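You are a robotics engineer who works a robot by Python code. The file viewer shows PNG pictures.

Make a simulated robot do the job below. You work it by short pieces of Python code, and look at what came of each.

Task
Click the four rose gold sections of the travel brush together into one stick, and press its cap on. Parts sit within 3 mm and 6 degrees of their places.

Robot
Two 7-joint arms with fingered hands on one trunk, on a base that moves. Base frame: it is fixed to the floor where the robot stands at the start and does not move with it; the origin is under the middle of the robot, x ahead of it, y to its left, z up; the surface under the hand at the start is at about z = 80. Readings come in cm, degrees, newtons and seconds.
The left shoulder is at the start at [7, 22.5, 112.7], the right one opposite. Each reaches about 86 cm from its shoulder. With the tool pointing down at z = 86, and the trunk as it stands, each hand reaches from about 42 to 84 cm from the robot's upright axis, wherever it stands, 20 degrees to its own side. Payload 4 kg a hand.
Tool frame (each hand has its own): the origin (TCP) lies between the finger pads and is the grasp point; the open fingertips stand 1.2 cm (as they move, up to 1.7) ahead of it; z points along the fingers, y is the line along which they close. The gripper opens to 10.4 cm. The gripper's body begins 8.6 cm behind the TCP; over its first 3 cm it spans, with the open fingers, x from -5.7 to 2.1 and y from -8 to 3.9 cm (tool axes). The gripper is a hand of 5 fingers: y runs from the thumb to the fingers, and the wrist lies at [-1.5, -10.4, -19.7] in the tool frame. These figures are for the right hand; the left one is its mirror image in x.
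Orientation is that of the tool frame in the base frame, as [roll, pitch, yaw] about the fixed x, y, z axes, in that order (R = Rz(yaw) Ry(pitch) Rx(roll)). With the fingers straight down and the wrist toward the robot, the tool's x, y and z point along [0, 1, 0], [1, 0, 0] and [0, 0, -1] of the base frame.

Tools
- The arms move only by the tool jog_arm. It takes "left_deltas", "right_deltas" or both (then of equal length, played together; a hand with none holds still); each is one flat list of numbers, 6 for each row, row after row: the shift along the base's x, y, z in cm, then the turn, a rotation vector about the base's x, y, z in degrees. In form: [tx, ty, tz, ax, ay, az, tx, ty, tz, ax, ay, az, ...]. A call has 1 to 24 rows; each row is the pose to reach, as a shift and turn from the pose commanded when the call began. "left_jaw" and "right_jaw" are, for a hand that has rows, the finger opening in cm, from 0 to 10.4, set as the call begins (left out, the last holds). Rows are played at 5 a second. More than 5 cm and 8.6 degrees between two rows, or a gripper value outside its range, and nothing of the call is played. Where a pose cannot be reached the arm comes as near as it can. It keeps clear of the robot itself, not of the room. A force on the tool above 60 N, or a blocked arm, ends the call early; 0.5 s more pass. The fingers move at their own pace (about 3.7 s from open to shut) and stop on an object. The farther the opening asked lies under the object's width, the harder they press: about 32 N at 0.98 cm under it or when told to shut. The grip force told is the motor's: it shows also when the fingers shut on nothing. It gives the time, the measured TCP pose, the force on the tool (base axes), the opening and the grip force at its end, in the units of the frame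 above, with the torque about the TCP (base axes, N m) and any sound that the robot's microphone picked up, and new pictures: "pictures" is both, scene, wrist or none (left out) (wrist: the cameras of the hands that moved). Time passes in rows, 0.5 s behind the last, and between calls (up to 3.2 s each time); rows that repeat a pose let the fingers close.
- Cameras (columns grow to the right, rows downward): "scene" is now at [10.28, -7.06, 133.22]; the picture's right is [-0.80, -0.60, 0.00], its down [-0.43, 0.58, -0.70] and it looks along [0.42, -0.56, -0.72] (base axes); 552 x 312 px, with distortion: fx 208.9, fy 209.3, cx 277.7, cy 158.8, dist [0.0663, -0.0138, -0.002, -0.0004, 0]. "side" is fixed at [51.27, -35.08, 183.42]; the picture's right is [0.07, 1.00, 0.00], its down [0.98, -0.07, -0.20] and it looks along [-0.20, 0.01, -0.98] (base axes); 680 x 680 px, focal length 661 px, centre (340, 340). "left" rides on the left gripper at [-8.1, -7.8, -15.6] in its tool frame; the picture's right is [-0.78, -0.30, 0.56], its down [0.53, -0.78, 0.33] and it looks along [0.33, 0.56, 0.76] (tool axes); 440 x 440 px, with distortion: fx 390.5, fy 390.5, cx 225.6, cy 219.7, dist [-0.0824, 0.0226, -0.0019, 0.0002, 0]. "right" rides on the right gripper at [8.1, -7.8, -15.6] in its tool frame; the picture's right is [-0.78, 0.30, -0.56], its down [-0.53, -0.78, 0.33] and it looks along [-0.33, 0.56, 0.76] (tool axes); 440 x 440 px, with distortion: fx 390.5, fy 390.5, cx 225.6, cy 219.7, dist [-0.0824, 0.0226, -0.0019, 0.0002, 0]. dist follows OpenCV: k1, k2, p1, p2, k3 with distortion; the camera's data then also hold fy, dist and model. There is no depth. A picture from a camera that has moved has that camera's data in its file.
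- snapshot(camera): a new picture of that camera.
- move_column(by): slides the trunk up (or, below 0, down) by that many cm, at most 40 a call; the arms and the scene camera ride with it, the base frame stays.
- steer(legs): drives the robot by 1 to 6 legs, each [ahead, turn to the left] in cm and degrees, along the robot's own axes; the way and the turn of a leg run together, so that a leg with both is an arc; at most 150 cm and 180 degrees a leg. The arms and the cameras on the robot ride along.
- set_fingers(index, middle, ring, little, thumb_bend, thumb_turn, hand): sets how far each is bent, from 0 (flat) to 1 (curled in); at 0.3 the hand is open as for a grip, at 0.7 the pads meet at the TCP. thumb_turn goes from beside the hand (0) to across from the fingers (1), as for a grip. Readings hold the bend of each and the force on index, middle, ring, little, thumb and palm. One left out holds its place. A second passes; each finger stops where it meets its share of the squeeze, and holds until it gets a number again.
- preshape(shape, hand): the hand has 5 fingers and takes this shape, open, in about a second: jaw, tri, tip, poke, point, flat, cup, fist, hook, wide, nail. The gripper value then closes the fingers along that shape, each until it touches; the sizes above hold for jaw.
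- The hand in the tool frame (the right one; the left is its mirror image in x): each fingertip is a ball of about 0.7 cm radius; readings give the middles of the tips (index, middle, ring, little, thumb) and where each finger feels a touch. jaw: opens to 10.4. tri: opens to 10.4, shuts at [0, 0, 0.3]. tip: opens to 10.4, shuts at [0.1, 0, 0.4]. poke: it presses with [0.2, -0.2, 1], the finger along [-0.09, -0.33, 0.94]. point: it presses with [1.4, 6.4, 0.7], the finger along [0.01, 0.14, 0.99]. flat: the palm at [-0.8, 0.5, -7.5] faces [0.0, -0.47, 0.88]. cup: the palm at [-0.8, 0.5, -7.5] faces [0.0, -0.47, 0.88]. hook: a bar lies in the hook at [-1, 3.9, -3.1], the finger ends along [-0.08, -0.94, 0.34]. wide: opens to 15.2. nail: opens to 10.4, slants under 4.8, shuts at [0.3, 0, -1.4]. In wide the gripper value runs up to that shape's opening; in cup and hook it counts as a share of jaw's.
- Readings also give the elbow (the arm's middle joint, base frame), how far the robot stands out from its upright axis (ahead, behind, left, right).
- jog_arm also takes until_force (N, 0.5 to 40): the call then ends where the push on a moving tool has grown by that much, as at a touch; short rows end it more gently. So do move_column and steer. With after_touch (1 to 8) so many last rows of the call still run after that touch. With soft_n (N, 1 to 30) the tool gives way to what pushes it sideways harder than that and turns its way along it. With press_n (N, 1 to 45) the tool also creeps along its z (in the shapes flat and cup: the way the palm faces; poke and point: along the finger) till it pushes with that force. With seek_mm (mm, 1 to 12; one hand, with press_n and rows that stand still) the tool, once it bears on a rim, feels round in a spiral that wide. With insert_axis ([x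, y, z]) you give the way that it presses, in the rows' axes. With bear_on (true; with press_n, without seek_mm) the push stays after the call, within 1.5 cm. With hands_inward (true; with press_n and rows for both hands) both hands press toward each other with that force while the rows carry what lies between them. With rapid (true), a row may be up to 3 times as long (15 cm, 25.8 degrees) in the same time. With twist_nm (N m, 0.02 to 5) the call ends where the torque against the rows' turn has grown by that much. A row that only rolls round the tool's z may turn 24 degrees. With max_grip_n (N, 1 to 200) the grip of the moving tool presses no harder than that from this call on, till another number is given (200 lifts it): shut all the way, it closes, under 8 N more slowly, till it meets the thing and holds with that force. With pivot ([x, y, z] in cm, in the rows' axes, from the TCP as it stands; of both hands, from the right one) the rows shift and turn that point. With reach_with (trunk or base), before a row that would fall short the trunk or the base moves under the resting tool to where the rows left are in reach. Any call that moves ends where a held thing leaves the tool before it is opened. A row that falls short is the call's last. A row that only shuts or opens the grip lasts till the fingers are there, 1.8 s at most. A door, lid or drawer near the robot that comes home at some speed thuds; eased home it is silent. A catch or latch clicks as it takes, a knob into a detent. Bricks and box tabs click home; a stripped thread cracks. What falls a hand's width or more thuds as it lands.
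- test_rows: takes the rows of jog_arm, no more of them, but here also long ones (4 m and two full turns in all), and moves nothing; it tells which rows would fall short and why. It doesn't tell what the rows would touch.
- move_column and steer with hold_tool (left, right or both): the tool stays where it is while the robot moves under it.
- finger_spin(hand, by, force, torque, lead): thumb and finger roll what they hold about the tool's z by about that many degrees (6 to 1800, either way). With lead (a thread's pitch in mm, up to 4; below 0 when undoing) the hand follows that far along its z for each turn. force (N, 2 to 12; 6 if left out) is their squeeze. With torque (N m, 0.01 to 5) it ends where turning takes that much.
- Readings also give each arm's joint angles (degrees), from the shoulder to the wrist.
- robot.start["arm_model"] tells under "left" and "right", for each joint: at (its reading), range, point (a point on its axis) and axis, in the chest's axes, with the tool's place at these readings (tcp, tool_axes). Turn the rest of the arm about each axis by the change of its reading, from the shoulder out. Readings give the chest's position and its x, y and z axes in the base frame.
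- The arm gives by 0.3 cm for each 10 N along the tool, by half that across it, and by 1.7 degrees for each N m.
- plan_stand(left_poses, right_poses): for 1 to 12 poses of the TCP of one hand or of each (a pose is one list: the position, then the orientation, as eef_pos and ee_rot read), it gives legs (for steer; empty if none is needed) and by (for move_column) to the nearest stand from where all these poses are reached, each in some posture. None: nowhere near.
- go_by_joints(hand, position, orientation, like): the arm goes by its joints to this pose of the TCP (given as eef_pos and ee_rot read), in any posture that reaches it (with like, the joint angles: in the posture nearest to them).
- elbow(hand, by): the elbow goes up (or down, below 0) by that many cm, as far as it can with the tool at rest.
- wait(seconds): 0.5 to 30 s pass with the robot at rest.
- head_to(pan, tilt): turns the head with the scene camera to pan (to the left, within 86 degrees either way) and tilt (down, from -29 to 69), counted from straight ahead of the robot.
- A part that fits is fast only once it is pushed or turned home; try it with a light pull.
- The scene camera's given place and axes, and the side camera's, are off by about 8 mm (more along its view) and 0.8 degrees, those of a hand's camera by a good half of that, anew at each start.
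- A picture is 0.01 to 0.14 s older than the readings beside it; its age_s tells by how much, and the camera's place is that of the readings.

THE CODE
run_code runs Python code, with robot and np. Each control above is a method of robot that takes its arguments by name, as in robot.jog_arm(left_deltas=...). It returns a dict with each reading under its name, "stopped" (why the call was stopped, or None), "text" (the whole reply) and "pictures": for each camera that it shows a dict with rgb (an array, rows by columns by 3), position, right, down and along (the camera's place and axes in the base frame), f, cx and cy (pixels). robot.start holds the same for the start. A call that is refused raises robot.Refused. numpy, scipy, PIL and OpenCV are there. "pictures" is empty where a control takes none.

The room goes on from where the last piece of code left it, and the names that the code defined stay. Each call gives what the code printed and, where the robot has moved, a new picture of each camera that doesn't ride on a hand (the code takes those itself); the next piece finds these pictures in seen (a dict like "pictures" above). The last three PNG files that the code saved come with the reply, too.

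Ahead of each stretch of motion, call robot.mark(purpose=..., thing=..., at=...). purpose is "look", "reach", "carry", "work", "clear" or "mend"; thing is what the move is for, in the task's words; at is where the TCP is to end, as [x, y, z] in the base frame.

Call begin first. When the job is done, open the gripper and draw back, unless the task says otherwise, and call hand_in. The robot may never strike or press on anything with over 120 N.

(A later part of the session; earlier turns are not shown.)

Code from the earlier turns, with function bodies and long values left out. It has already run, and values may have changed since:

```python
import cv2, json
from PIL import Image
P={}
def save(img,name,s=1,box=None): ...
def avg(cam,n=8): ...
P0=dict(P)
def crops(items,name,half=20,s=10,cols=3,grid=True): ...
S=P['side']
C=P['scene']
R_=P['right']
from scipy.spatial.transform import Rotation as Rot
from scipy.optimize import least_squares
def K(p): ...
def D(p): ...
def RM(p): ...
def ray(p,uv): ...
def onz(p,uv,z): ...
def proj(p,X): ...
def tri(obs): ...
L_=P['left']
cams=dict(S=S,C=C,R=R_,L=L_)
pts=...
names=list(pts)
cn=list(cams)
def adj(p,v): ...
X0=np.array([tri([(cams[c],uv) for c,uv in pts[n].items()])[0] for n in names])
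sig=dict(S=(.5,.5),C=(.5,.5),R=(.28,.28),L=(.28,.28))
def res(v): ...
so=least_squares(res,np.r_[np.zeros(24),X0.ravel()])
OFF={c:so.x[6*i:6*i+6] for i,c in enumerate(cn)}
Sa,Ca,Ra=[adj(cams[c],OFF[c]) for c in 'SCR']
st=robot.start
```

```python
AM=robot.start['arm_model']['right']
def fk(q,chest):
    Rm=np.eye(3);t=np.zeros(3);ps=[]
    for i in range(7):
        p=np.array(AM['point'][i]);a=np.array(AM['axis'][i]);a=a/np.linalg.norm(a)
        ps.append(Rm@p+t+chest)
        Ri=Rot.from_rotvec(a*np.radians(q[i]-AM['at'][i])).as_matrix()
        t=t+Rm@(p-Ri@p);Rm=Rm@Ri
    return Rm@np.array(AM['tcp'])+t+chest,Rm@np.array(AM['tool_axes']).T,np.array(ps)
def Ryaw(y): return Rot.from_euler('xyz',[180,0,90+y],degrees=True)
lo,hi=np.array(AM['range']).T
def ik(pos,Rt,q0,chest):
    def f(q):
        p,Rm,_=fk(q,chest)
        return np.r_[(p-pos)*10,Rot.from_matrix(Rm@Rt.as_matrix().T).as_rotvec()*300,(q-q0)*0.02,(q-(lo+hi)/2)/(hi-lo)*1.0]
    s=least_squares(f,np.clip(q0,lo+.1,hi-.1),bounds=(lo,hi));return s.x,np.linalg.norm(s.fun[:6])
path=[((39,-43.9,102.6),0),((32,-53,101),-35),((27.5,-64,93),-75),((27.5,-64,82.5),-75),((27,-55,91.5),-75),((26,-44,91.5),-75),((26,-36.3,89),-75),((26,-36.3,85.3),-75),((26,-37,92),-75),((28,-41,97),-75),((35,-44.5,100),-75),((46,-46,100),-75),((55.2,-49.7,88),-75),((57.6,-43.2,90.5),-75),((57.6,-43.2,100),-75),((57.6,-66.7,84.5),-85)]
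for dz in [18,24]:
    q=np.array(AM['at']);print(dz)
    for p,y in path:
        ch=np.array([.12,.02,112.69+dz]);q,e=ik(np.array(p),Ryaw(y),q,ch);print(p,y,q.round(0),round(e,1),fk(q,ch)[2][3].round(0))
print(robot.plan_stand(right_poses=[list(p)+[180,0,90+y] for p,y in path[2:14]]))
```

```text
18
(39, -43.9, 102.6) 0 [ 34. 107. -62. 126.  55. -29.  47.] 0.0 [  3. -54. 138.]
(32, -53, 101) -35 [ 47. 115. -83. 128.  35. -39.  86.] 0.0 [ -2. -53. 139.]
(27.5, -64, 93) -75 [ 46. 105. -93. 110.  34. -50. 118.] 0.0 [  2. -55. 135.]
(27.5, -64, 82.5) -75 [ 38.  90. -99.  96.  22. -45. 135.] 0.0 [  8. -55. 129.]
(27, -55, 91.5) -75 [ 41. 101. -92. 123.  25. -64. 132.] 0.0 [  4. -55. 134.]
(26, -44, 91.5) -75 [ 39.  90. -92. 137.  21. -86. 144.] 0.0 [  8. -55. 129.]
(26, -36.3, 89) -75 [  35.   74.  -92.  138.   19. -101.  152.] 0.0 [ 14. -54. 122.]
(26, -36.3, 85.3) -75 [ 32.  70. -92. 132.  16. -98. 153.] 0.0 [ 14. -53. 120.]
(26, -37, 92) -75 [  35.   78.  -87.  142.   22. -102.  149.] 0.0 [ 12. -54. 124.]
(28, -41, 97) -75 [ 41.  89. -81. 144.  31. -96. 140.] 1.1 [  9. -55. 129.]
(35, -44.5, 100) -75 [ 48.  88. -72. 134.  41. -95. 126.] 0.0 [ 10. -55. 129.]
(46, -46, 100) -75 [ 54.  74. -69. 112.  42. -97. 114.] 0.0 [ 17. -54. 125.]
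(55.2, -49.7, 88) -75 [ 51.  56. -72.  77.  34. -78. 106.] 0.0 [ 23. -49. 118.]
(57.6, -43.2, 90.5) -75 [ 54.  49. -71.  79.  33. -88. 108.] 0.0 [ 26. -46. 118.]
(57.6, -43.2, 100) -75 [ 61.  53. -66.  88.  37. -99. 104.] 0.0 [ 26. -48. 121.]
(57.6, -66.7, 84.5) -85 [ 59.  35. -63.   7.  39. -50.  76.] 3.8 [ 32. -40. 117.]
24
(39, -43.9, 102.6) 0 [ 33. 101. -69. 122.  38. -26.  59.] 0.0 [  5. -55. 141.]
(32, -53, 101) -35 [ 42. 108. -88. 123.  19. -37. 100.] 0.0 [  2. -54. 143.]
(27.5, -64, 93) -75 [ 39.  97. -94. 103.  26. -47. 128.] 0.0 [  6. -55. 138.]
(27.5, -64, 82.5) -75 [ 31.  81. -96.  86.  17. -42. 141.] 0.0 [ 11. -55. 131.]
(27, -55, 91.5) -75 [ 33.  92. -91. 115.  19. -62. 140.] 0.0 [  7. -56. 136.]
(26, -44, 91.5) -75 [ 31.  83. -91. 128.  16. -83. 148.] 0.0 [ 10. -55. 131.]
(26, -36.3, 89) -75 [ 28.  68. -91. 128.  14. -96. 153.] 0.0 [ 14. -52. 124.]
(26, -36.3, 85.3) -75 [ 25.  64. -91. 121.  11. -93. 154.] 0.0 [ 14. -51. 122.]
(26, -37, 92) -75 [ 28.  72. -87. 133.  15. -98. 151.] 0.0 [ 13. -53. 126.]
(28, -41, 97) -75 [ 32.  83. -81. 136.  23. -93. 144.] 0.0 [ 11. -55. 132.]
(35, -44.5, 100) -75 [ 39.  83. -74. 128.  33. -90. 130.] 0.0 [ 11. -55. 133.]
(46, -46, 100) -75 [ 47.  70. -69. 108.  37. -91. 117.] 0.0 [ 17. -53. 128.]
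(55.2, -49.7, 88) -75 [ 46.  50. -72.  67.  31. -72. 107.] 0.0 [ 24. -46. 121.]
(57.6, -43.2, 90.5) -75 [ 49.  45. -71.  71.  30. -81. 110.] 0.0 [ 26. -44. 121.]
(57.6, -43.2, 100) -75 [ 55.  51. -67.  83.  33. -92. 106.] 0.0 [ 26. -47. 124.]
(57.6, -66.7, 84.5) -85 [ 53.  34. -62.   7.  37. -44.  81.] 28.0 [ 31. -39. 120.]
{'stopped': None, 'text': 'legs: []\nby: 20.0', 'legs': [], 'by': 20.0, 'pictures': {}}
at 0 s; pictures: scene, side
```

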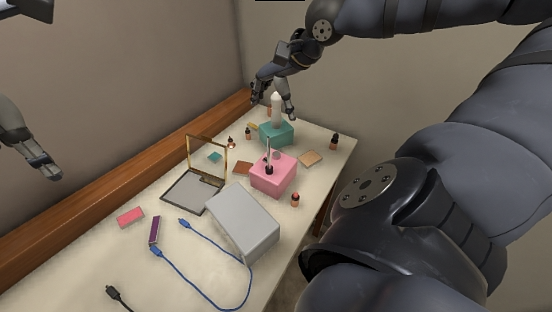

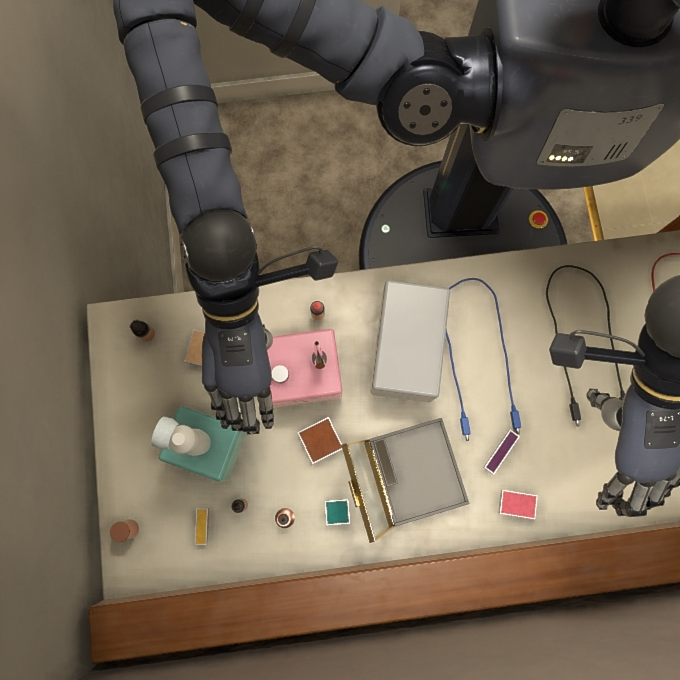

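```python
from scipy.interpolate import PchipInterpolator
LOG=[]
def show(r):
    global last
    last=r
    print('t',r.get('time'),'stopped',r['stopped'])
    for k in ['eef_pos','ee_rot','ft_force','wrist_torque','gripper_width','finger_force','finger forces','fingertips','joint angles','elbow']:
        print(' ',k,r.get('right_'+k))
    for l in r['text'].split('\n'):
        if not l.startswith(('left_','right_eef','right_ee_','right_ft_force:','right_wrist','right_gripper','right_finger','right_joint','right_elbow','right_shape','time','robot x','stands','chest axes','head')): print('  |',l)
cmd=dict(p=np.array(st['right_eef_pos'],float),R=Rot.from_euler('xyz',st['right_ee_rot'],degrees=True))
def rows_for(wps,step=3.0,astep=7.0,n=None,ease=True):
    ps=np.array([cmd['p']]+[np.array(w[0],float) for w in wps])
    rs=np.array([np.zeros(3)]+[np.degrees(((w[1] if isinstance(w[1],Rot) else Ryaw(w[1]))*cmd['R'].inv()).as_rotvec()) for w in wps])
    d=np.maximum(np.linalg.norm(np.diff(ps,axis=0),axis=1)/step,np.linalg.norm(np.diff(rs,axis=0),axis=1)/astep)+1e-6
    s=np.r_[0,np.cumsum(d)]
    f=PchipInterpolator(s,np.c_[ps-cmd['p'],rs])
    if n is None: n=min(24,int(np.ceil(s[-1]*1.15))+1)
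    u=np.arange(1,n+1)/n
    if ease: u=0.5*u+0.5*(3*u*u-2*u**3)
    return f(u*s[-1])
def go(wps,jaw=None,step=3.0,astep=6.5,n=None,ease=True,**kw):
    rows=rows_for(wps,step,astep,n,ease)
    a=dict(right_deltas=[float(x) for x in rows.ravel()],**kw)
    if jaw is not None: a['right_jaw']=jaw
    r=robot.jog_arm(**a)
    if r['stopped'] or 'press_n' in kw:
        cmd['p']=np.array(r['right_eef_pos'],float); cmd['R']=Rot.from_euler('xyz',r['right_ee_rot'],degrees=True)
    else:
        cmd['p']=cmd['p']+rows[-1,:3]; cmd['R']=Rot.from_rotvec(np.radians(rows[-1,3:]))*cmd['R']
    show(r); print('cmd',cmd['p']); return r
V={}
def look(name,n=10):
    p=avg('right',n); r=robot.snapshot(camera='right')
    src=r if 'right_eef_pos' in r else last
    p['tcp']=np.array(src['right_eef_pos'],float); p['rot']=np.array(src['right_ee_rot'],float); p['tips']=np.array(src['right_fingertips'])
    V[name]=p; save(p['rgb'],'w.png',2); return p
R_['tcp']=np.array(st['right_eef_pos'],float);R_['rot']=np.array(st['right_ee_rot'],float);R_['tips']=np.array(st['right_fingertips']);V['v0']=R_
robot.mark(purpose='reach',thing='powder brush section (widest rose gold section)',at=[27.6,-63.9,82.5])
show(robot.move_column(by=22,hold_tool='right'))
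show(robot.preshape(shape='tri',hand='right'))
cmd=dict(p=np.array(last['right_eef_pos'],float),R=Rot.from_euler('xyz',last['right_ee_rot'],degrees=True))
```

```text
t 3.6 stopped None
  eef_pos [38.87, -43.85, 102.31]
  ee_rot [-180.0, 0.0, 90.1]
  ft_force [0.1, -0.6, 0.4]
  wrist_torque [-0.01, -0.01, -0.03]
  gripper_width 10.37
  finger_force 0.1
  finger forces [0.1, 0.1, 0.1, 0.1, 0.1, 0.0]
  fingertips [[0.58, 5.79, 0.3], [-1.13, 5.83, 0.41], [-2.77, 5.94, 0.0], [-4.34, 5.68, -1.87], [-0.01, -5.95, 0.19]]
  joint angles [27.9, 103.0, -63.1, 123.7, 41.7, -26.3, 57.5]
  elbow [5.11, -55.07, 139.9]
  | right_bend: [0.3, 0.3, 0.3, 0.3, 0.3, 0.97]
  | trunk travel left (down, up): [-84.2, 9.8]
  | chest position: [0.01, 0.06, 134.62]
t 4.5 stopped None
  eef_pos [39.08, -43.83, 102.44]
  ee_rot [-180.0, 0.0, 90.1]
  ft_force [0.5, 0.6, 0.8]
  wrist_torque [-0.02, 0.0, -0.02]
  gripper_width 10.2
  finger_force 0.0
  finger forces [0.0, 0.0, 0.0, 0.1, 0.0, 0.0]
  fingertips [[0.91, 5.77, 0.35], [-0.84, 5.98, 0.45], [-2.47, -0.73, -4.98], [-3.68, -0.86, -5.44], [-0.01, -5.95, 0.19]]
  joint angles [27.9, 103.1, -62.9, 123.7, 42.0, -26.3, 57.3]
  elbow [5.1, -54.91, 140.37]
  | right_bend: [0.31, 0.3, 0.92, 0.92, 0.3, 0.97]
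  | trunk travel left (down, up): [-84.2, 9.8]
  | chest position: [0.02, 0.05, 134.6]
at 5 s; pictures: scene, side
```

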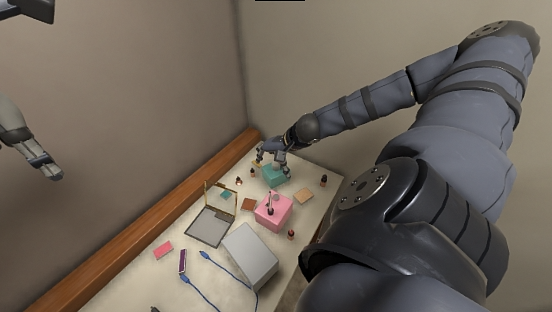

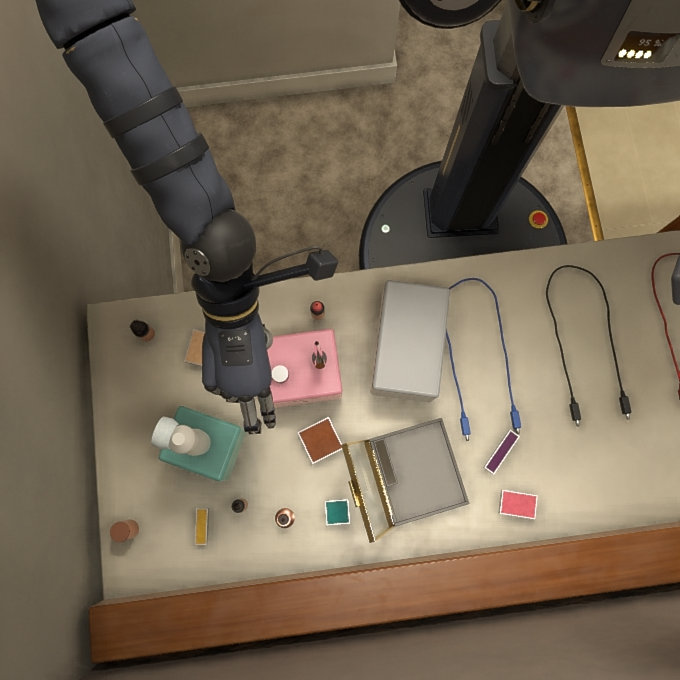

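```python
cmd['p']=np.array([38.97,-43.85,102.42])
look('v1'); V['v1']['cmd']=cmd['p'].copy()
go([((32.5,-52,102),-30),((28.4,-61.5,97),-62),((27.6,-63.9,91.5),-70)],jaw=5.5)
p=look('v2'); p['cmd']=cmd['p'].copy()
print({k:v for k,v in p.items() if k!='rgb'})
```

```text
t 8.0 stopped None
  eef_pos [27.65, -63.87, 91.57]
  ee_rot [-180.0, -0.1, 19.9]
  ft_force [-0.3, -0.4, 0.5]
  wrist_torque [0.02, 0.0, -0.02]
  gripper_width 5.33
  finger_force 0.0
  finger forces [0.1, 0.0, 0.0, 0.0, 0.1, 0.0]
  fingertips [[0.91, 3.49, 0.34], [-0.89, 3.33, 0.41], [-2.45, -0.68, -5.5], [-3.59, -0.78, -6.09], [0.08, -3.56, 0.21]]
  joint angles [40.8, 98.5, -96.1, 103.8, 23.3, -44.2, 125.9]
  elbow [4.75, -55.31, 136.94]
  | right_bend: [0.49, 0.49, 0.95, 0.96, 0.5, 1.0]
  | right joints allow a turn about the tool's z of: [120.0, -90.0]
  | trunk travel left (down, up): [-84.2, 9.8]
  | chest position: [0.03, 0.03, 134.6]
cmd [ 27.6 -63.9  91.5]
{'position': array([ 32.61, -53.84, 107.16]), 'right': array([-0.629, -0.542,  0.556]), 'down': array([-0.767,  0.548, -0.333]), 'along': array([-0.124, -0.636, -0.761]), 'f': 390.5, 'cx': 225.6, 'cy': 219.7, 'fy': 390.5, 'dist': array([-0.082,  0.023, -0.002,  0.   ,  0.   ]), 'model': 'radial', 'age_s': 0.019, 'sd': np.float64(4.4633918145782205), 'tcp': array([ 27.65, -63.87,  91.57]), 'rot': array([-180. ,   -0.1,   19.9]), 'tips': array([[ 0.91,  3.49,  0.34],
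       [-0.89,  3.33,  0.41],
       [-2.45, -0.68, -5.5 ],
       [-3.59, -0.78, -6.09],
       [ 0.08, -3.56,  0.21]]), 'cmd': array([ 27.6, -63.9,  91.5])}
at 8 s; pictures: scene, side, w.png
```

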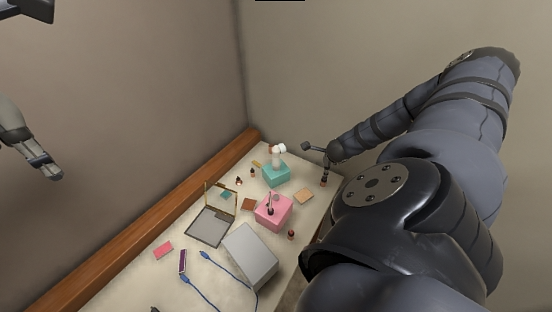

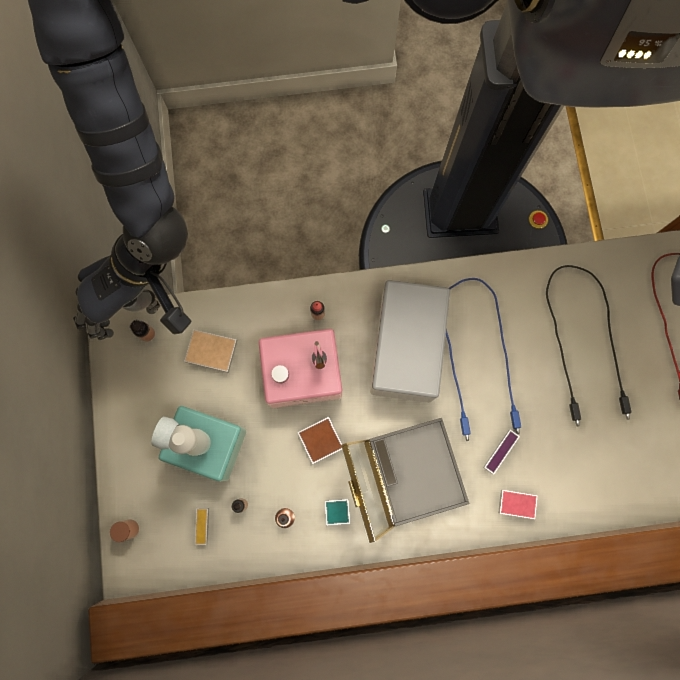

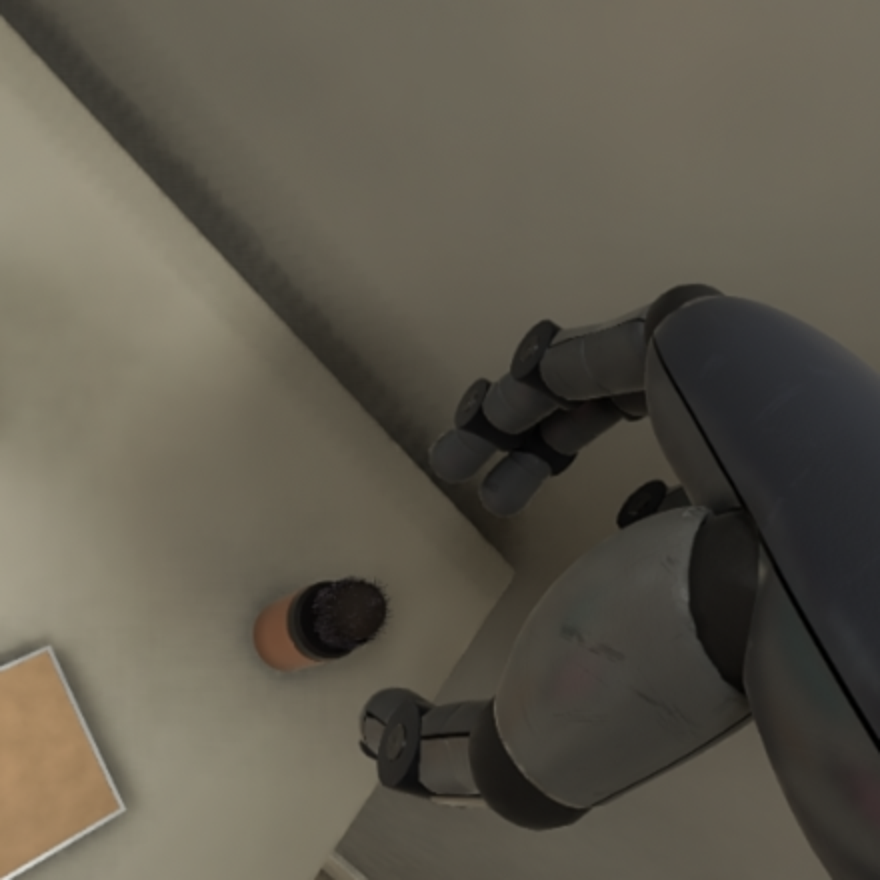

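```python
def Rtool(p): return Rot.from_euler('xyz',p['rot'],degrees=True).as_matrix()
# nominal mount
Ms=[];ts=[]
for k in ['v0','v1','v2']:
    p=V[k];Rt=Rtool(p);Ms.append(RM(p)@Rt);ts.append(Rt.T@(p['position']-p['tcp']))
M0=Rot.from_matrix(np.mean(Ms,0)).as_matrix();t0=np.mean(ts,0);print(M0,ts)
Rt=Rtool(V['v0']);mount=np.r_[Rt.T@OFF['R'][:3],Rt.T@OFF['R'][3:]];print(mount)
def hc(p,m=None,tcp=None,Rt=None):
    m=mount if m is None else m
    if Rt is None: Rt=Rot.from_matrix(RM(p).T@M0).as_matrix()
    tcp=p['tcp'] if tcp is None else tcp
    q=dict(p);q['position']=tcp+Rt@(t0+m[:3])
    A=Rt@Rot.from_rotvec(np.radians(m[3:])).as_matrix()@M0.T
    q['right'],q['down'],q['along']=A.T;q['Rt']=Rt;q['T']=tcp
    return q
def circ(c,r,ax=(0,0,1),n=72):
    ax=np.array(ax,float);ax/=np.linalg.norm(ax);a=np.cross([0,1,0.01],ax);a/=np.linalg.norm(a);b=np.cross(ax,a)
    t=np.linspace(0,2*np.pi,n);return np.array(c)+r*(np.outer(np.cos(t),a)+np.outer(np.sin(t),b))
def overlay(q,curves,box,s,name,gain=1.6):
    x0,y0,x1,y1=box
    im=np.clip(255*(q['rgb'][y0:y1,x0:x1]/255.*gain)**0.8,0,255).astype(np.uint8)
    im=cv2.resize(im,None,fx=s,fy=s,interpolation=cv2.INTER_CUBIC)
    cols=[(0,255,0),(0,255,255),(255,255,0),(255,0,255)]
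    for i,c in enumerate(curves):
        uv=proj(q,c) if c.shape[1]==3 else c
        for u in (uv-[x0,y0]+.5)*s-.5: cv2.circle(im,(int(round(u[0])),int(round(u[1]))),1,cols[i%4],-1)
    if name: Image.fromarray(im).save(name)
    return im
def tipc(q,idx=(0,1,4),r=0.7):
    o=[]
    for i in idx:
        c=q['T']+q['Rt']@q['tips'][i];o.append(circ(c,r,c-q['position'],36))
    return o
q=hc(V['v2'])
ZT=80.4
print(onz(q,(145,316),ZT),onz(q,(257,285),ZT))
print('pan corners',tri([(q,(25.3,323)),(Sa,(229.5,372))]),tri([(q,(62.5,404)),(Sa,(236.5,338))]), 'corner',tri([(q,(257,285)),(Sa,(87,304))]))
c=onz(q,(145,316),ZT)
overlay(q,[circ(c,1.3),circ(c+[0,0,2.8],1.3),circ(c+[0,0,3.9],1.15)]+tipc(q),(110,200,290,390),5,'a.png');
overlay(q,[],(115,275,205,345),12,'b.png',2.2);
```

```text
[[-0.776  0.295 -0.557]
 [-0.534 -0.777  0.333]
 [-0.335  0.556  0.761]] [array([  8.134,  -7.746, -15.54 ]), array([  8.104,  -7.856, -15.65 ]), array([  8.105,  -7.743, -15.576])]
[ 0.187  0.045  0.063  0.063  0.41  -0.105]
[ 27.879 -64.415  80.4  ] [ 22.553 -73.929  80.4  ]
pan corners (array([ 33.35, -55.5 ,  74.85]), [3.78, 3.78]) (array([  -7.47,  -76.07, -100.13]), [1.47, 1.47]) corner (array([ 22.64, -73.12,  81.41]), [0.3, 0.3])
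at 8 s; pictures: a.png, b.png
```

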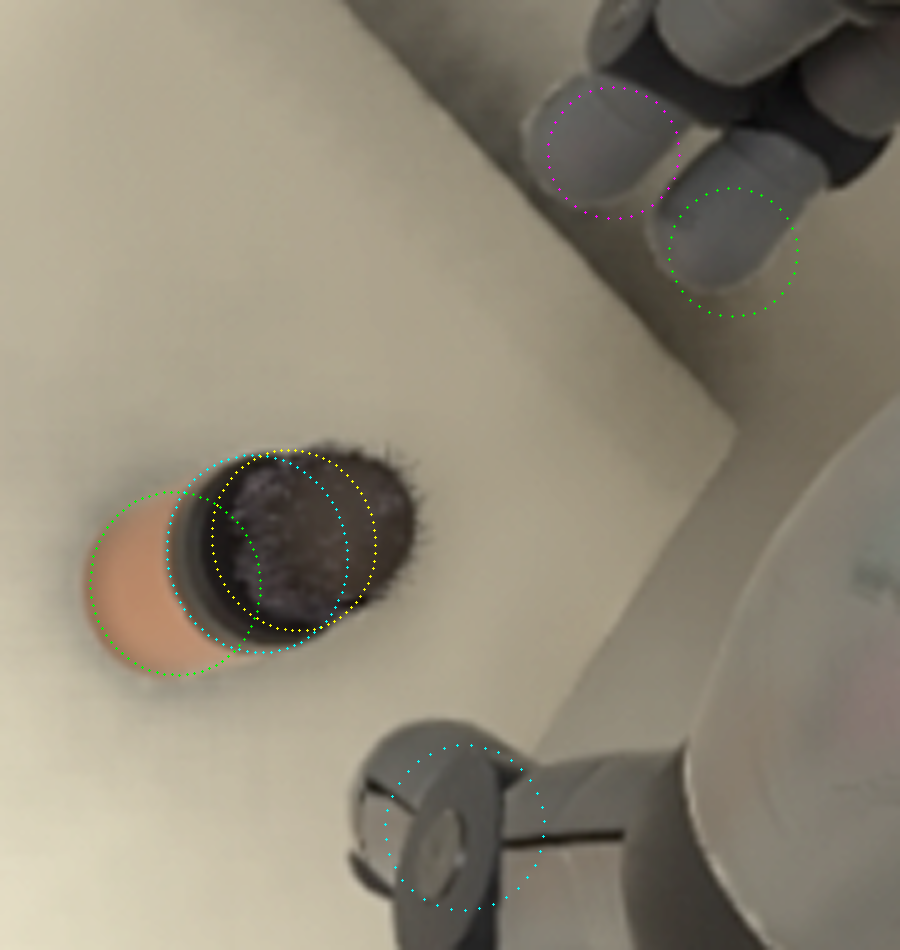

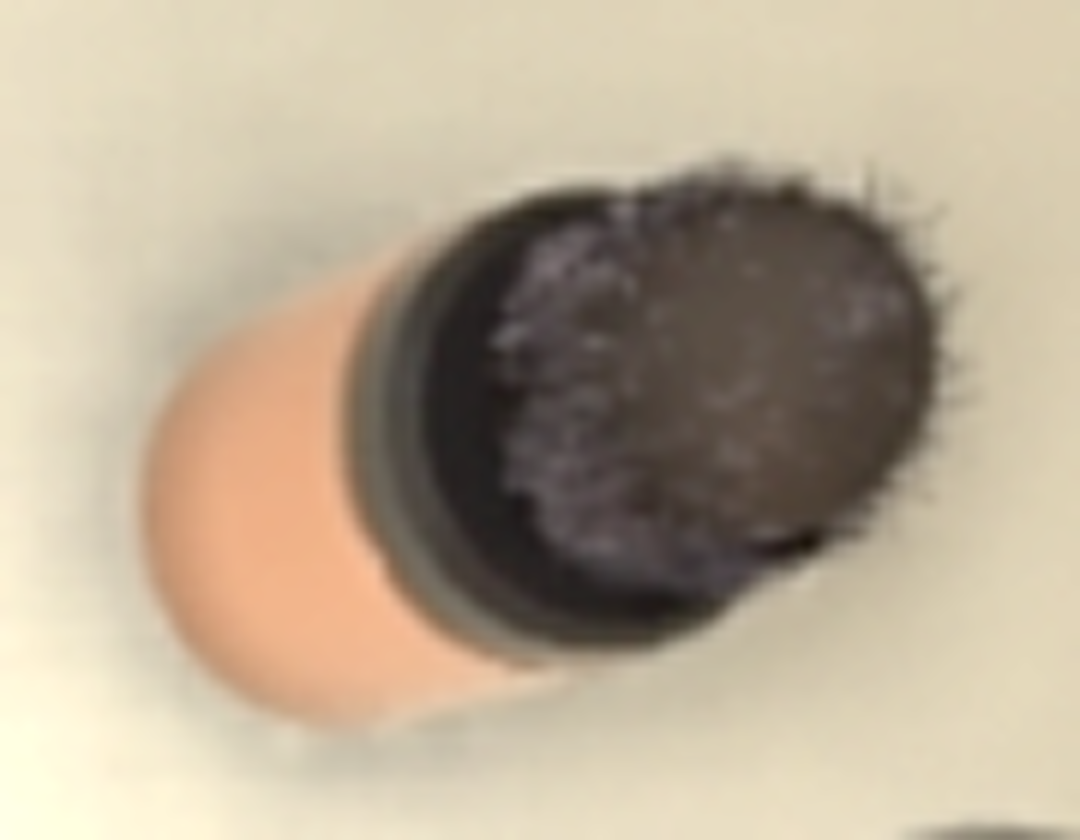

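```python
S2=avg('side');C2=avg('scene')
pts2={n:{('v0' if c=='R' else c):uv for c,uv in d.items()} for n,d in pts.items()}
pts2['n1']=dict(S=(184.3,361),v2=(25.3,323),C=(312,149.7))
pts2['n2']=dict(S=(193.3,330),v2=(62.3,404),C=(322.3,157.5))
pts2['Corner']['v2']=(257,285)
pts2['Pfoot']=dict(S=(146.3,333),v2=(144.6,316.5),C=(332.7,146.5))
tipobs=[('v2',0,(226.6,227.6)),('v2',1,(252,245)),('v2',4,(196.6,360.6))]
def BA():
    global mount,OFF,PT,VO
    names=list(pts2);vs=sorted({c for d in pts2.values() for c in d if c in V})
    def unpack(v):
        cs={c:adj(cams[c],v[6*i:6*i+6]) for i,c in enumerate('SCL')}
        m=v[18:24];o=v[24:24+6*len(vs)].reshape(-1,6)
        for k,oo in zip(vs,o):
            p=V[k];Rt=Rot.from_rotvec(np.radians(oo[3:])).as_matrix()@Rot.from_matrix(RM(p).T@M0).as_matrix()
            cs[k]=hc(p,m,p['tcp']+oo[:3],Rt)
        return cs,m,o,v[24+6*len(vs):].reshape(-1,3)
    def res(v):
        cs,m,o,X=unpack(v)
        r=list(v[:12]/.5)+list(v[12:24]/.28)+list((o/[.07,.07,.07,.06,.06,.06]).ravel())
        for j,n in enumerate(names):
            for c,uv in pts2[n].items(): r+=list((proj(cs[c],X[j])[0]-uv)/(0.4 if n[0].islower() else 0.9))
        z=np.array([X[j,2] for j,n in enumerate(names) if len(n)==2 and n[1].isdigit()]); r+=list((z-z.mean())/0.02)
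        for k,i,uv in tipobs:
            q=cs[k];r+=list((proj(q,q['T']+q['Rt']@q['tips'][i])[0]-uv)/2.0)
        return np.array(r)
    cs0=dict(cams,**{k:hc(V[k]) for k in vs})
    X0=np.array([tri([(cs0[c],uv) for c,uv in pts2[n].items()])[0] for n in names])
    so=least_squares(res,np.r_[np.zeros(24+6*len(vs)),X0.ravel()],loss='soft_l1',f_scale=2)
    cs,m,o,X=unpack(so.x);mount=m.copy();PT=dict(zip(names,X));VO=cs
    print(so.cost,len(so.fun));print(so.x[:24].reshape(4,6));print(dict(zip(vs,o)))
BA()
for n in ['t1','Btip','Bfoot','Etip','Sp','Pw','Pfoot','Corner','Cap','White','rod']: print(n,PT[n])
```

```text
28.975475292642447 222
[[-0.063  0.334  1.636 -0.017 -0.327  0.142]
 [ 0.604 -0.285 -1.47  -0.395  0.178 -0.805]
 [-0.229 -0.357  0.223 -0.204  0.096  0.082]
 [-0.093  0.018  0.051  0.096  0.299 -0.024]]
{'v0': array([ 0.009,  0.017, -0.017,  0.015,  0.006,  0.01 ]), 'v2': array([-0.005,  0.001,  0.004, -0.002,  0.002, -0.008])}
t1 [ 55.682 -37.293  81.414]
Btip [ 57.738 -43.614  84.809]
Bfoot [ 57.768 -43.669  80.423]
Etip [ 55.394 -50.253  85.218]
Sp [ 25.909 -36.683  84.843]
Pw [ 27.463 -64.56   86.482]
Pfoot [ 27.565 -64.346  80.705]
Corner [ 21.998 -74.274  80.049]
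Cap [ 57.822 -67.412  85.061]
White [ 45.922 -55.023 100.094]
rod [ 34.777 -36.701 100.368]
at 8 s; pictures: none, as the robot has not moved
```

```python
robot.mark(purpose='reach',thing='powder brush section (widest rose gold section)',at=[27.55,-64.5,82.4])
go([((27.55,-64.45,88.5),-70),((27.55,-64.5,84.0),-70)],step=2)
p=look('v3'); p['cmd']=cmd['p'].copy()
q=hc(p);c=np.array([27.55,-64.5,80.15])
overlay(q,[circ(c,1.33),circ(c+[0,0,2.8],1.33),circ(c+[0,0,3.7],1.15)]+tipc(q),(150,200,330,390),5,'a.png');
```

```text
t 9.7 stopped None
  eef_pos [27.48, -64.45, 83.98]
  ee_rot [179.9, -0.1, 19.9]
  ft_force [0.3, -0.5, 0.3]
  wrist_torque [0.02, -0.01, 0.0]
  gripper_width 5.33
  finger_force 0.1
  finger forces [0.0, 0.1, 0.0, 0.0, 0.0, 0.1]
  fingertips [[0.91, 3.49, 0.34], [-0.89, 3.33, 0.41], [-2.45, -0.68, -5.5], [-3.59, -0.78, -6.09], [0.08, -3.56, 0.21]]
  joint angles [36.4, 87.4, -100.3, 91.5, 15.4, -40.1, 137.5]
  elbow [9.0, -55.07, 131.2]
  | right_bend: [0.49, 0.49, 0.95, 0.96, 0.5, 1.0]
  | right joints allow a turn about the tool's z of: [150.0, -30.0]
  | trunk travel left (down, up): [-84.2, 9.8]
  | chest position: [0.02, 0.05, 134.6]
cmd [ 27.55 -64.5   84.  ]
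at 10 s; pictures: scene, side, w.png, a.png
```

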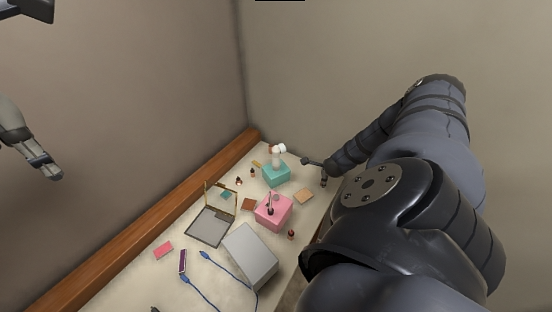

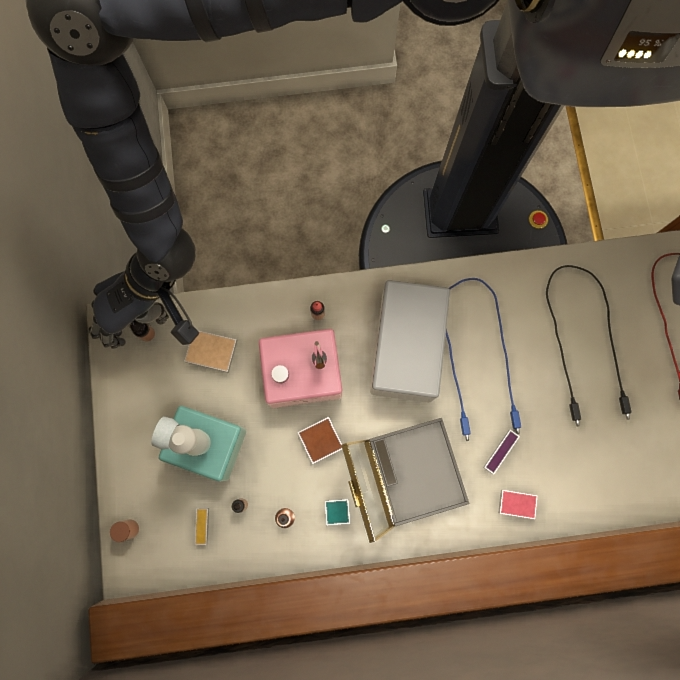

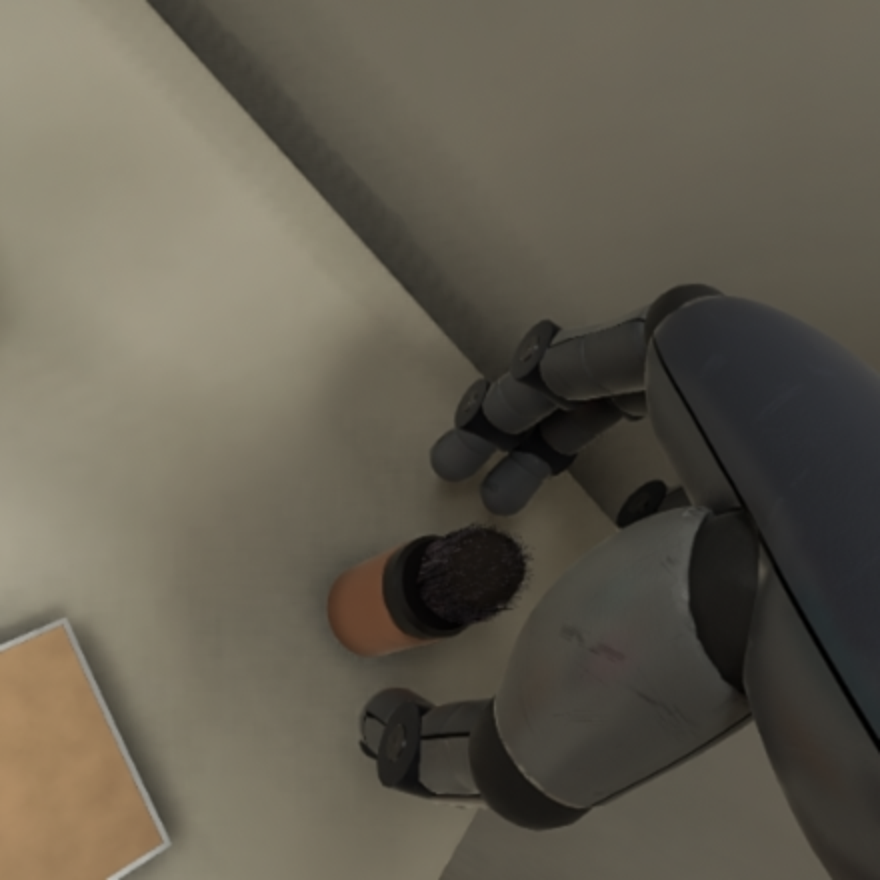

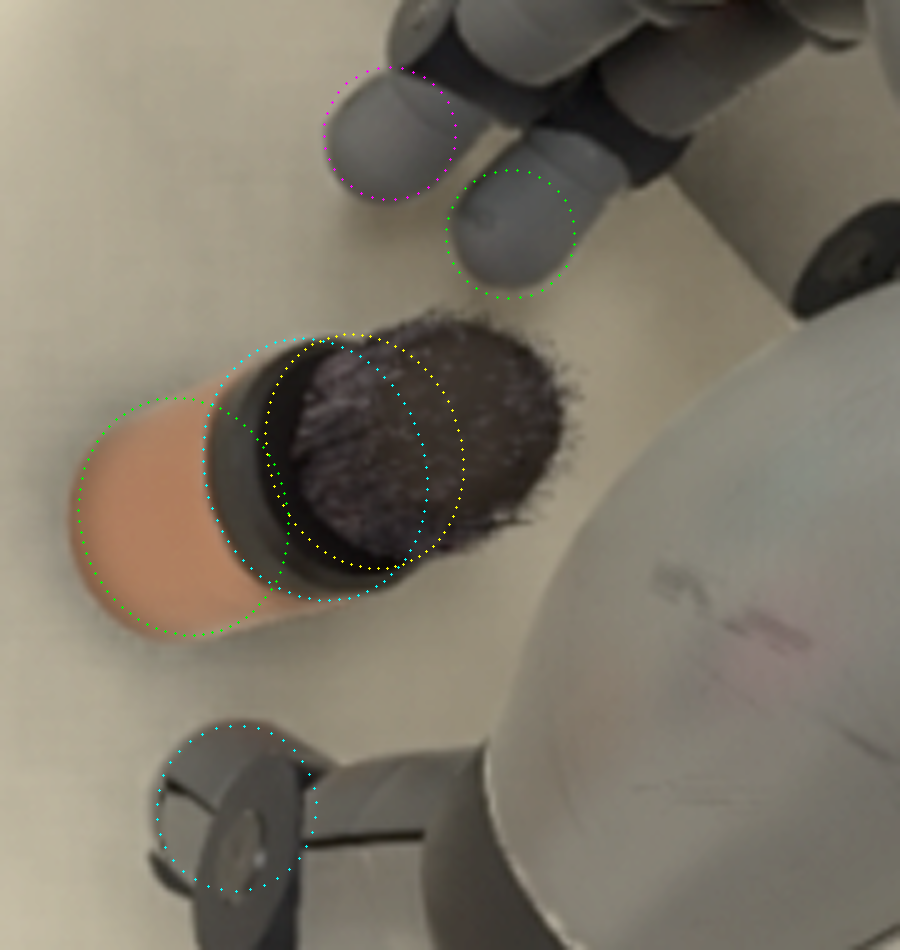

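```python
from scipy.ndimage import map_coordinates, gaussian_filter1d
def outline(q,c,r,h,ax=(0,0,1),parts='bst',hs=(0.1,0.9)):
    ax=np.array(ax,float);ax/=np.linalg.norm(ax);c=np.array(c,float)
    d=q['position']-c;d=d-ax*(d@ax);L=np.linalg.norm(d);a=d/L;b=np.cross(ax,a);ph=np.arccos(r/L)
    P_=[];T_=[];lab=[]
    for k,hh in (('b',0),('t',h)):
        if k in parts:
            for t in np.linspace(-ph,ph,25)*(1 if k=='b' else .75):
                P_.append(c+ax*hh+r*(np.cos(t)*a+np.sin(t)*b));T_.append((-np.sin(t)*a+np.cos(t)*b)*(1 if k=='b' else -1));lab.append(k)
    for sgn,k in ((1,'l'),(-1,'r')):
        if 's' in parts or k in parts:
            for hh in np.linspace(hs[0],hs[1],12)*h:
                P_.append(c+ax*hh+r*(np.cos(ph)*a+sgn*np.sin(ph)*b));T_.append(ax*sgn);lab.append(k)
    P_=np.array(P_);uv=proj(q,P_);t=proj(q,P_+0.01*np.array(T_))-uv;t/=np.linalg.norm(t,axis=1)[:,None]
    n=np.c_[-t[:,1],t[:,0]]
    if (n[0]@(uv[0]-proj(q,c+ax*h/2)[0]))<0 and lab[0]!='t': n=-n
    return uv,n,np.array(lab)
def edges(q,uv,n,w=3.0,mode='rose'):
    im=q['rgb'].astype(float);s=np.arange(-w-1,w+1.01,0.1);E=[];W=[]
    ch=im[...,0]-im[...,1]*1.05 if mode=='rose' else -im.mean(2)
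    for u,nn in zip(uv,n):
        xy=u+np.outer(s,nn);v=map_coordinates(ch,[xy[:,1],xy[:,0]],order=1,mode='nearest')
        g=-gaussian_filter1d(v,7,order=1,mode='nearest')*10;i=10+np.argmax(g[10:-10]);E.append(u+s[i]*nn);W.append(g[i] if 10<i<len(s)-11 else 0)
    return np.array(E),np.array(W)
def fitgen(model,x0,sig,iters=3,thr=2.5,w=3.5):
    # model(x)-> list of (q,c,r,h,ax,parts)
    x0=np.array(x0,float);x=x0.copy();sig=np.array(sig,float)
    for it in range(iters):
        obs=[]
        for m in model(x):
            uv,n,lab=outline(*m);E,W=edges(m[0],uv,n,w if it==0 else 2);obs.append((E,W>thr))
        def f(x):
            r=[(x-x0)/sig]
            for m,(E,ok) in zip(model(x),obs):
                uv,n,lab=outline(*m);r.append((((E-uv)*n).sum(1)/0.4)[ok])
            return np.concatenate(r)
        s=least_squares(f,x,loss='soft_l1',x_scale=np.minimum(sig,.1));x=s.x
    sd=np.sqrt(np.diag(np.linalg.inv(s.jac.T@s.jac)))
    print('fit',x,'sd',sd,'rms px',(0.4*np.sqrt(np.mean(s.fun[len(x):]**2))).round(2),'n',len(s.fun)-len(x))
    return x,obs
def showfit(model,x,obs,name,half=45,s=6):
    ts={};
    for m,(E,ok) in zip(model(x),obs):
        k=id(m[0]['rgb']);ts.setdefault(k,[m[0],[],[]]);ts[k][1].append(outline(*m)[0]);ts[k][2].append(E[ok])
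    o=[]
    for q,a,b in ts.values():
        a=np.vstack(a);b=np.vstack(b);u,v=np.clip(((a.min(0)+a.max(0))/2).astype(int),half,440-half)
        o.append(overlay(q,[a,b],(u-half,v-half,u+half,v+half),s,None))
    Image.fromarray(np.hstack(o)).save(name)
for use in ['read','cmd']:
    qs=[hc(V[k]) if use=='read' else hc(V[k],tcp=V[k]['cmd'],Rt=Ryaw(-70).as_matrix()) for k in ['v2','v3']]
    mod=lambda x:[(q,x[:3],x[3],x[4],(0,0,1),'bst') for q in qs]
    x,obs=fitgen(mod,[27.6,-64.45,80.15,1.33,2.9],[1,1,1,.3,.5])
    print(tri([(qs[0],(25.3,323)),(qs[1],(32.7,309))]),tri([(qs[0],(62.3,404)),(qs[1],(85.3,422.5))]))
showfit(mod,x,obs,'a.png')
```

```text
fit [ 27.254 -65.001  78.708   1.345   3.312] sd [0.016 0.031 0.067 0.006 0.019] rms px 0.41 n 141
(array([ 32.67, -58.73,  78.57]), [0.05, 0.05]) (array([ 27.53, -56.7 ,  80.87]), [0.06, 0.06])
fit [ 27.266 -65.075  78.658   1.359   3.313] sd [0.018 0.036 0.076 0.008 0.021] rms px 0.66 n 141
(array([ 32.65, -58.35,  80.76]), [0.1, 0.1]) (array([ 27.21, -56.91,  79.41]), [0.05, 0.05])
at 10 s; pictures: a.png
```

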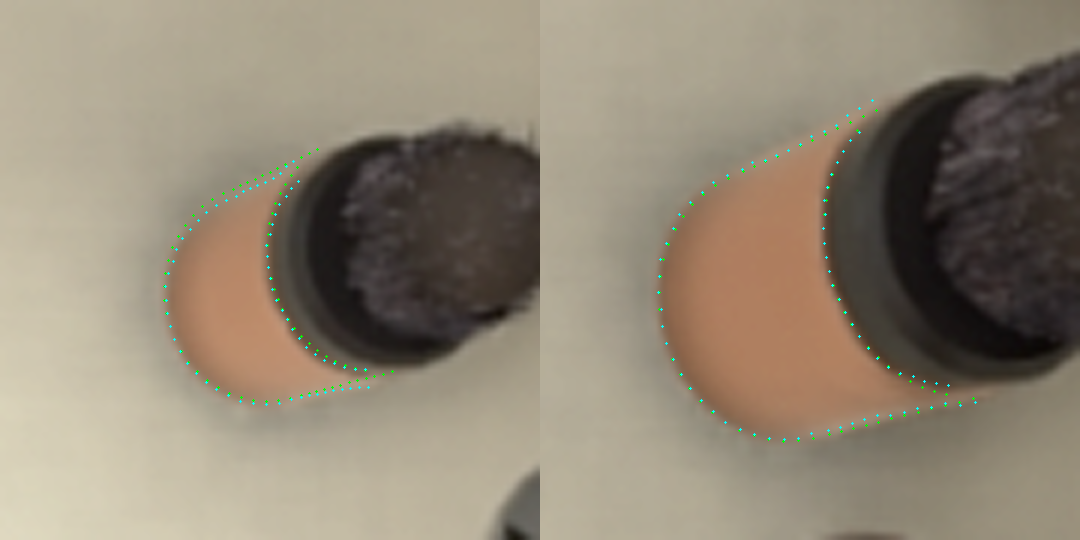

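```python
L2=avg('left',12);print({k:v for k,v in L2.items() if k!='rgb'})
print([ (n,proj(L2,PT[n])[0]) for n in ['p1','p2','p3','p4']])
save(L2['rgb'],'a.png',2)
crops([(V['v2'],(30,330)),(V['v2'],(55,400)),(V['v3'],(30,315)),(V['v3'],(80,420)),(S2,(200,345)),(C,(312,157))],'b.png',half=20,s=10)
```

```text
{'position': array([ 42.9 , -13.75, 147.56]), 'right': array([-0.296, -0.775, -0.558]), 'down': array([-0.776,  0.536, -0.332]), 'along': array([ 0.556,  0.335, -0.761]), 'f': 390.5, 'cx': 225.6, 'cy': 219.7, 'fy': 390.5, 'dist': array([-0.082,  0.023, -0.002,  0.   ,  0.   ]), 'model': 'radial', 'age_s': 0.043, 'sd': np.float64(6.493266175002021)}
[('p1', array([422.026, 309.256])), ('p2', array([388.518, 317.774])), ('p3', array([382.11 , 297.102])), ('p4', array([414.585, 287.966]))]
at 10 s; pictures: a.png, b.png
```

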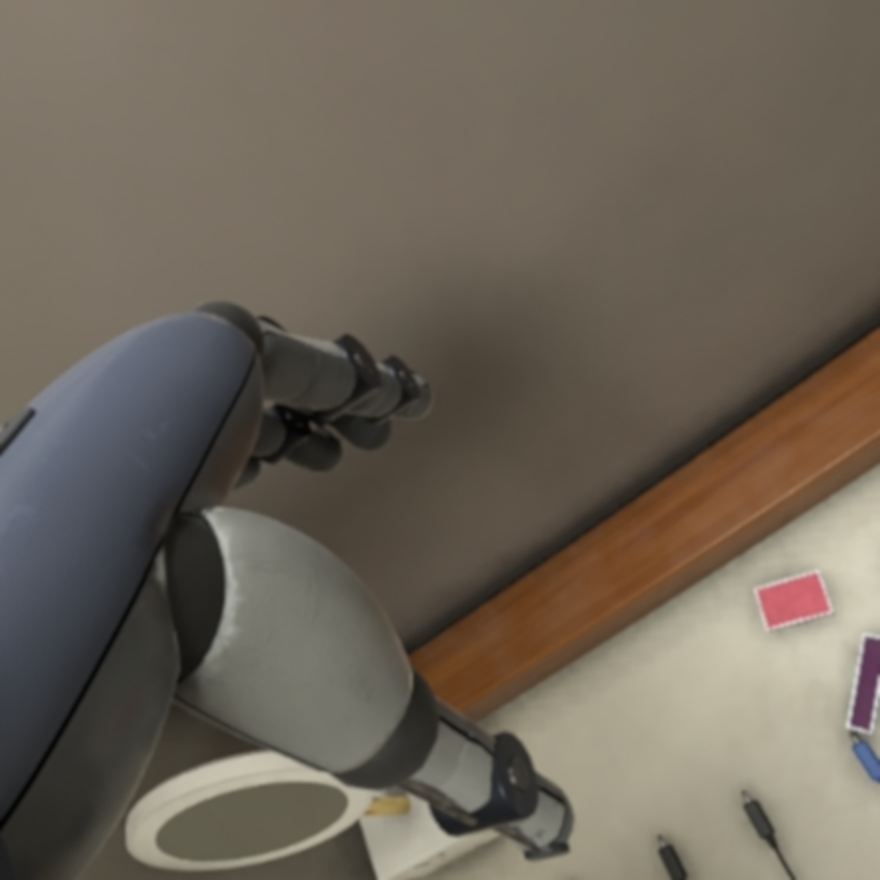

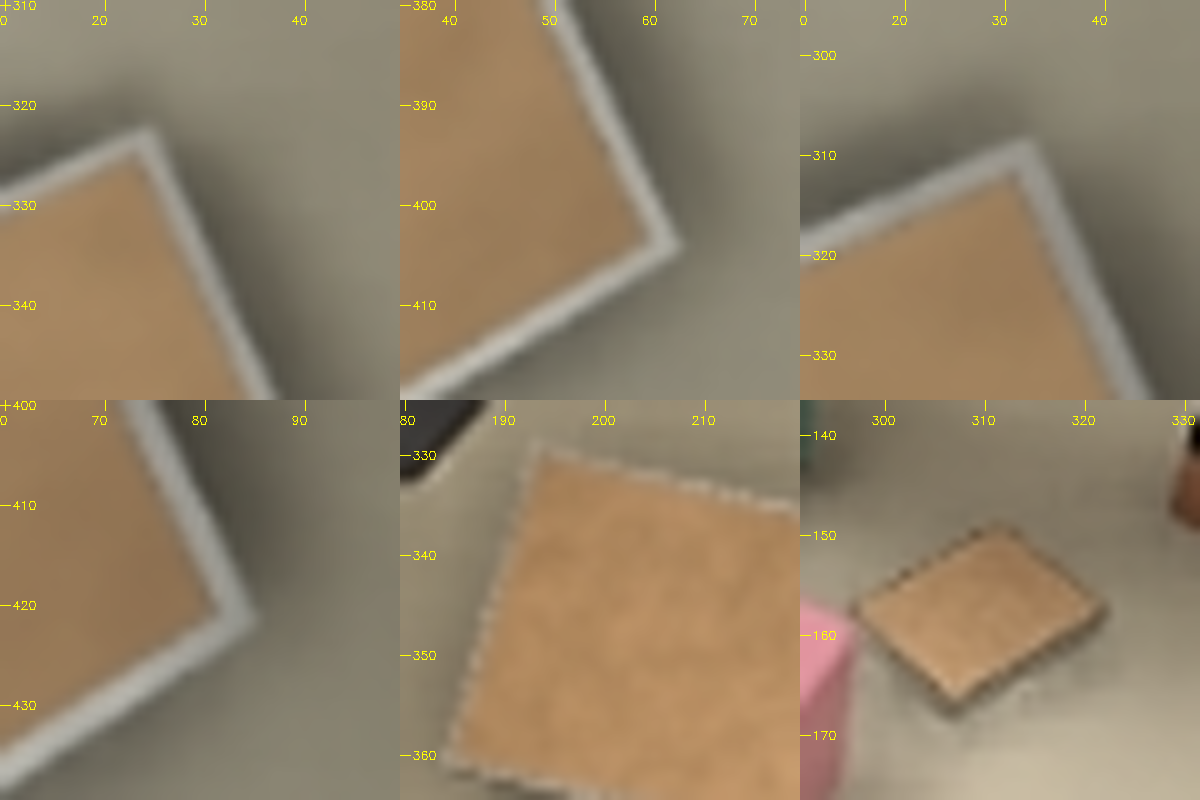

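```python
q2,q3=hc(V['v2']),hc(V['v3'])
for z in [79.5,80,80.5,81,81.5]:
    a=np.linalg.norm(onz(q2,(24.2,323.4),z)-onz(q2,(61.6,403.9),z));b=np.linalg.norm(onz(q3,(31.95,310.15),z)-onz(q3,(83.45,421.25),z))
    print(z,round(a,3),round(b,3))
L1=P0['left']
def rect(p,z,xr,yr,res=0.05):
    xs=np.arange(*xr,res);ys=np.arange(*yr,res);G=np.stack(np.meshgrid(xs,ys,indexing='ij'),-1).reshape(-1,2)
    uv=proj(p,np.c_[G,np.full(len(G),z)]).reshape(len(xs),len(ys),2).astype(np.float32)
    return cv2.remap(p['rgb'],uv[...,0],uv[...,1],cv2.INTER_CUBIC)
def centroid(p,z,xr,yr,f):
    im=rect(p,z,xr,yr).astype(float);m=cv2.GaussianBlur(f(im),(0,0),1.5);th=(np.percentile(m,97)+np.percentile(m,20))/2
    n,lab,stt,cen=cv2.connectedComponentsWithStats((m>th).astype(np.uint8));i=1+np.argmax(stt[1:,4])
    return np.array([xr[0]+cen[i][1]*.05,yr[0]+cen[i][0]*.05]),stt[i,4]*.0025
for z in [80,81,82]:
    print(z,[centroid(p,z,(54,63),(-14,-2),lambda im:im[...,0]-im[...,1]) for p in (L1,L2,VO['S'])])
cams['L2']=L2;cams['C2']=C2
crops([(L2,(396,300)),(L1,(359,270)),(C2,tuple(proj(C2,PT['p1'])[0])),(C2,tuple(proj(C2,PT['b3'])[0])),(C2,tuple(proj(C2,PT['Sp'])[0])),(C2,tuple(proj(C2,PT['White'])[0]))],'b.png',half=33,s=6)
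```

```text
79.5 5.575 5.661
80 5.474 5.519
80.5 5.373 5.378
81 5.272 5.236
81.5 5.171 5.095
80 [(array([58.913, -7.319]), np.float64(16.5925)), (array([59.328, -7.357]), np.float64(15.985000000000001)), (array([58.207, -7.62 ]), np.float64(15.98))]
81 [(array([58.56 , -7.459]), np.float64(15.870000000000001)), (array([59.083, -7.45 ]), np.float64(15.512500000000001)), (array([58.14 , -7.879]), np.float64(15.675))]
82 [(array([58.206, -7.596]), np.float64(15.1675)), (array([58.841, -7.546]), np.float64(15.045)), (array([58.073, -8.138]), np.float64(15.3825))]
at 10 s; pictures: b.png
```

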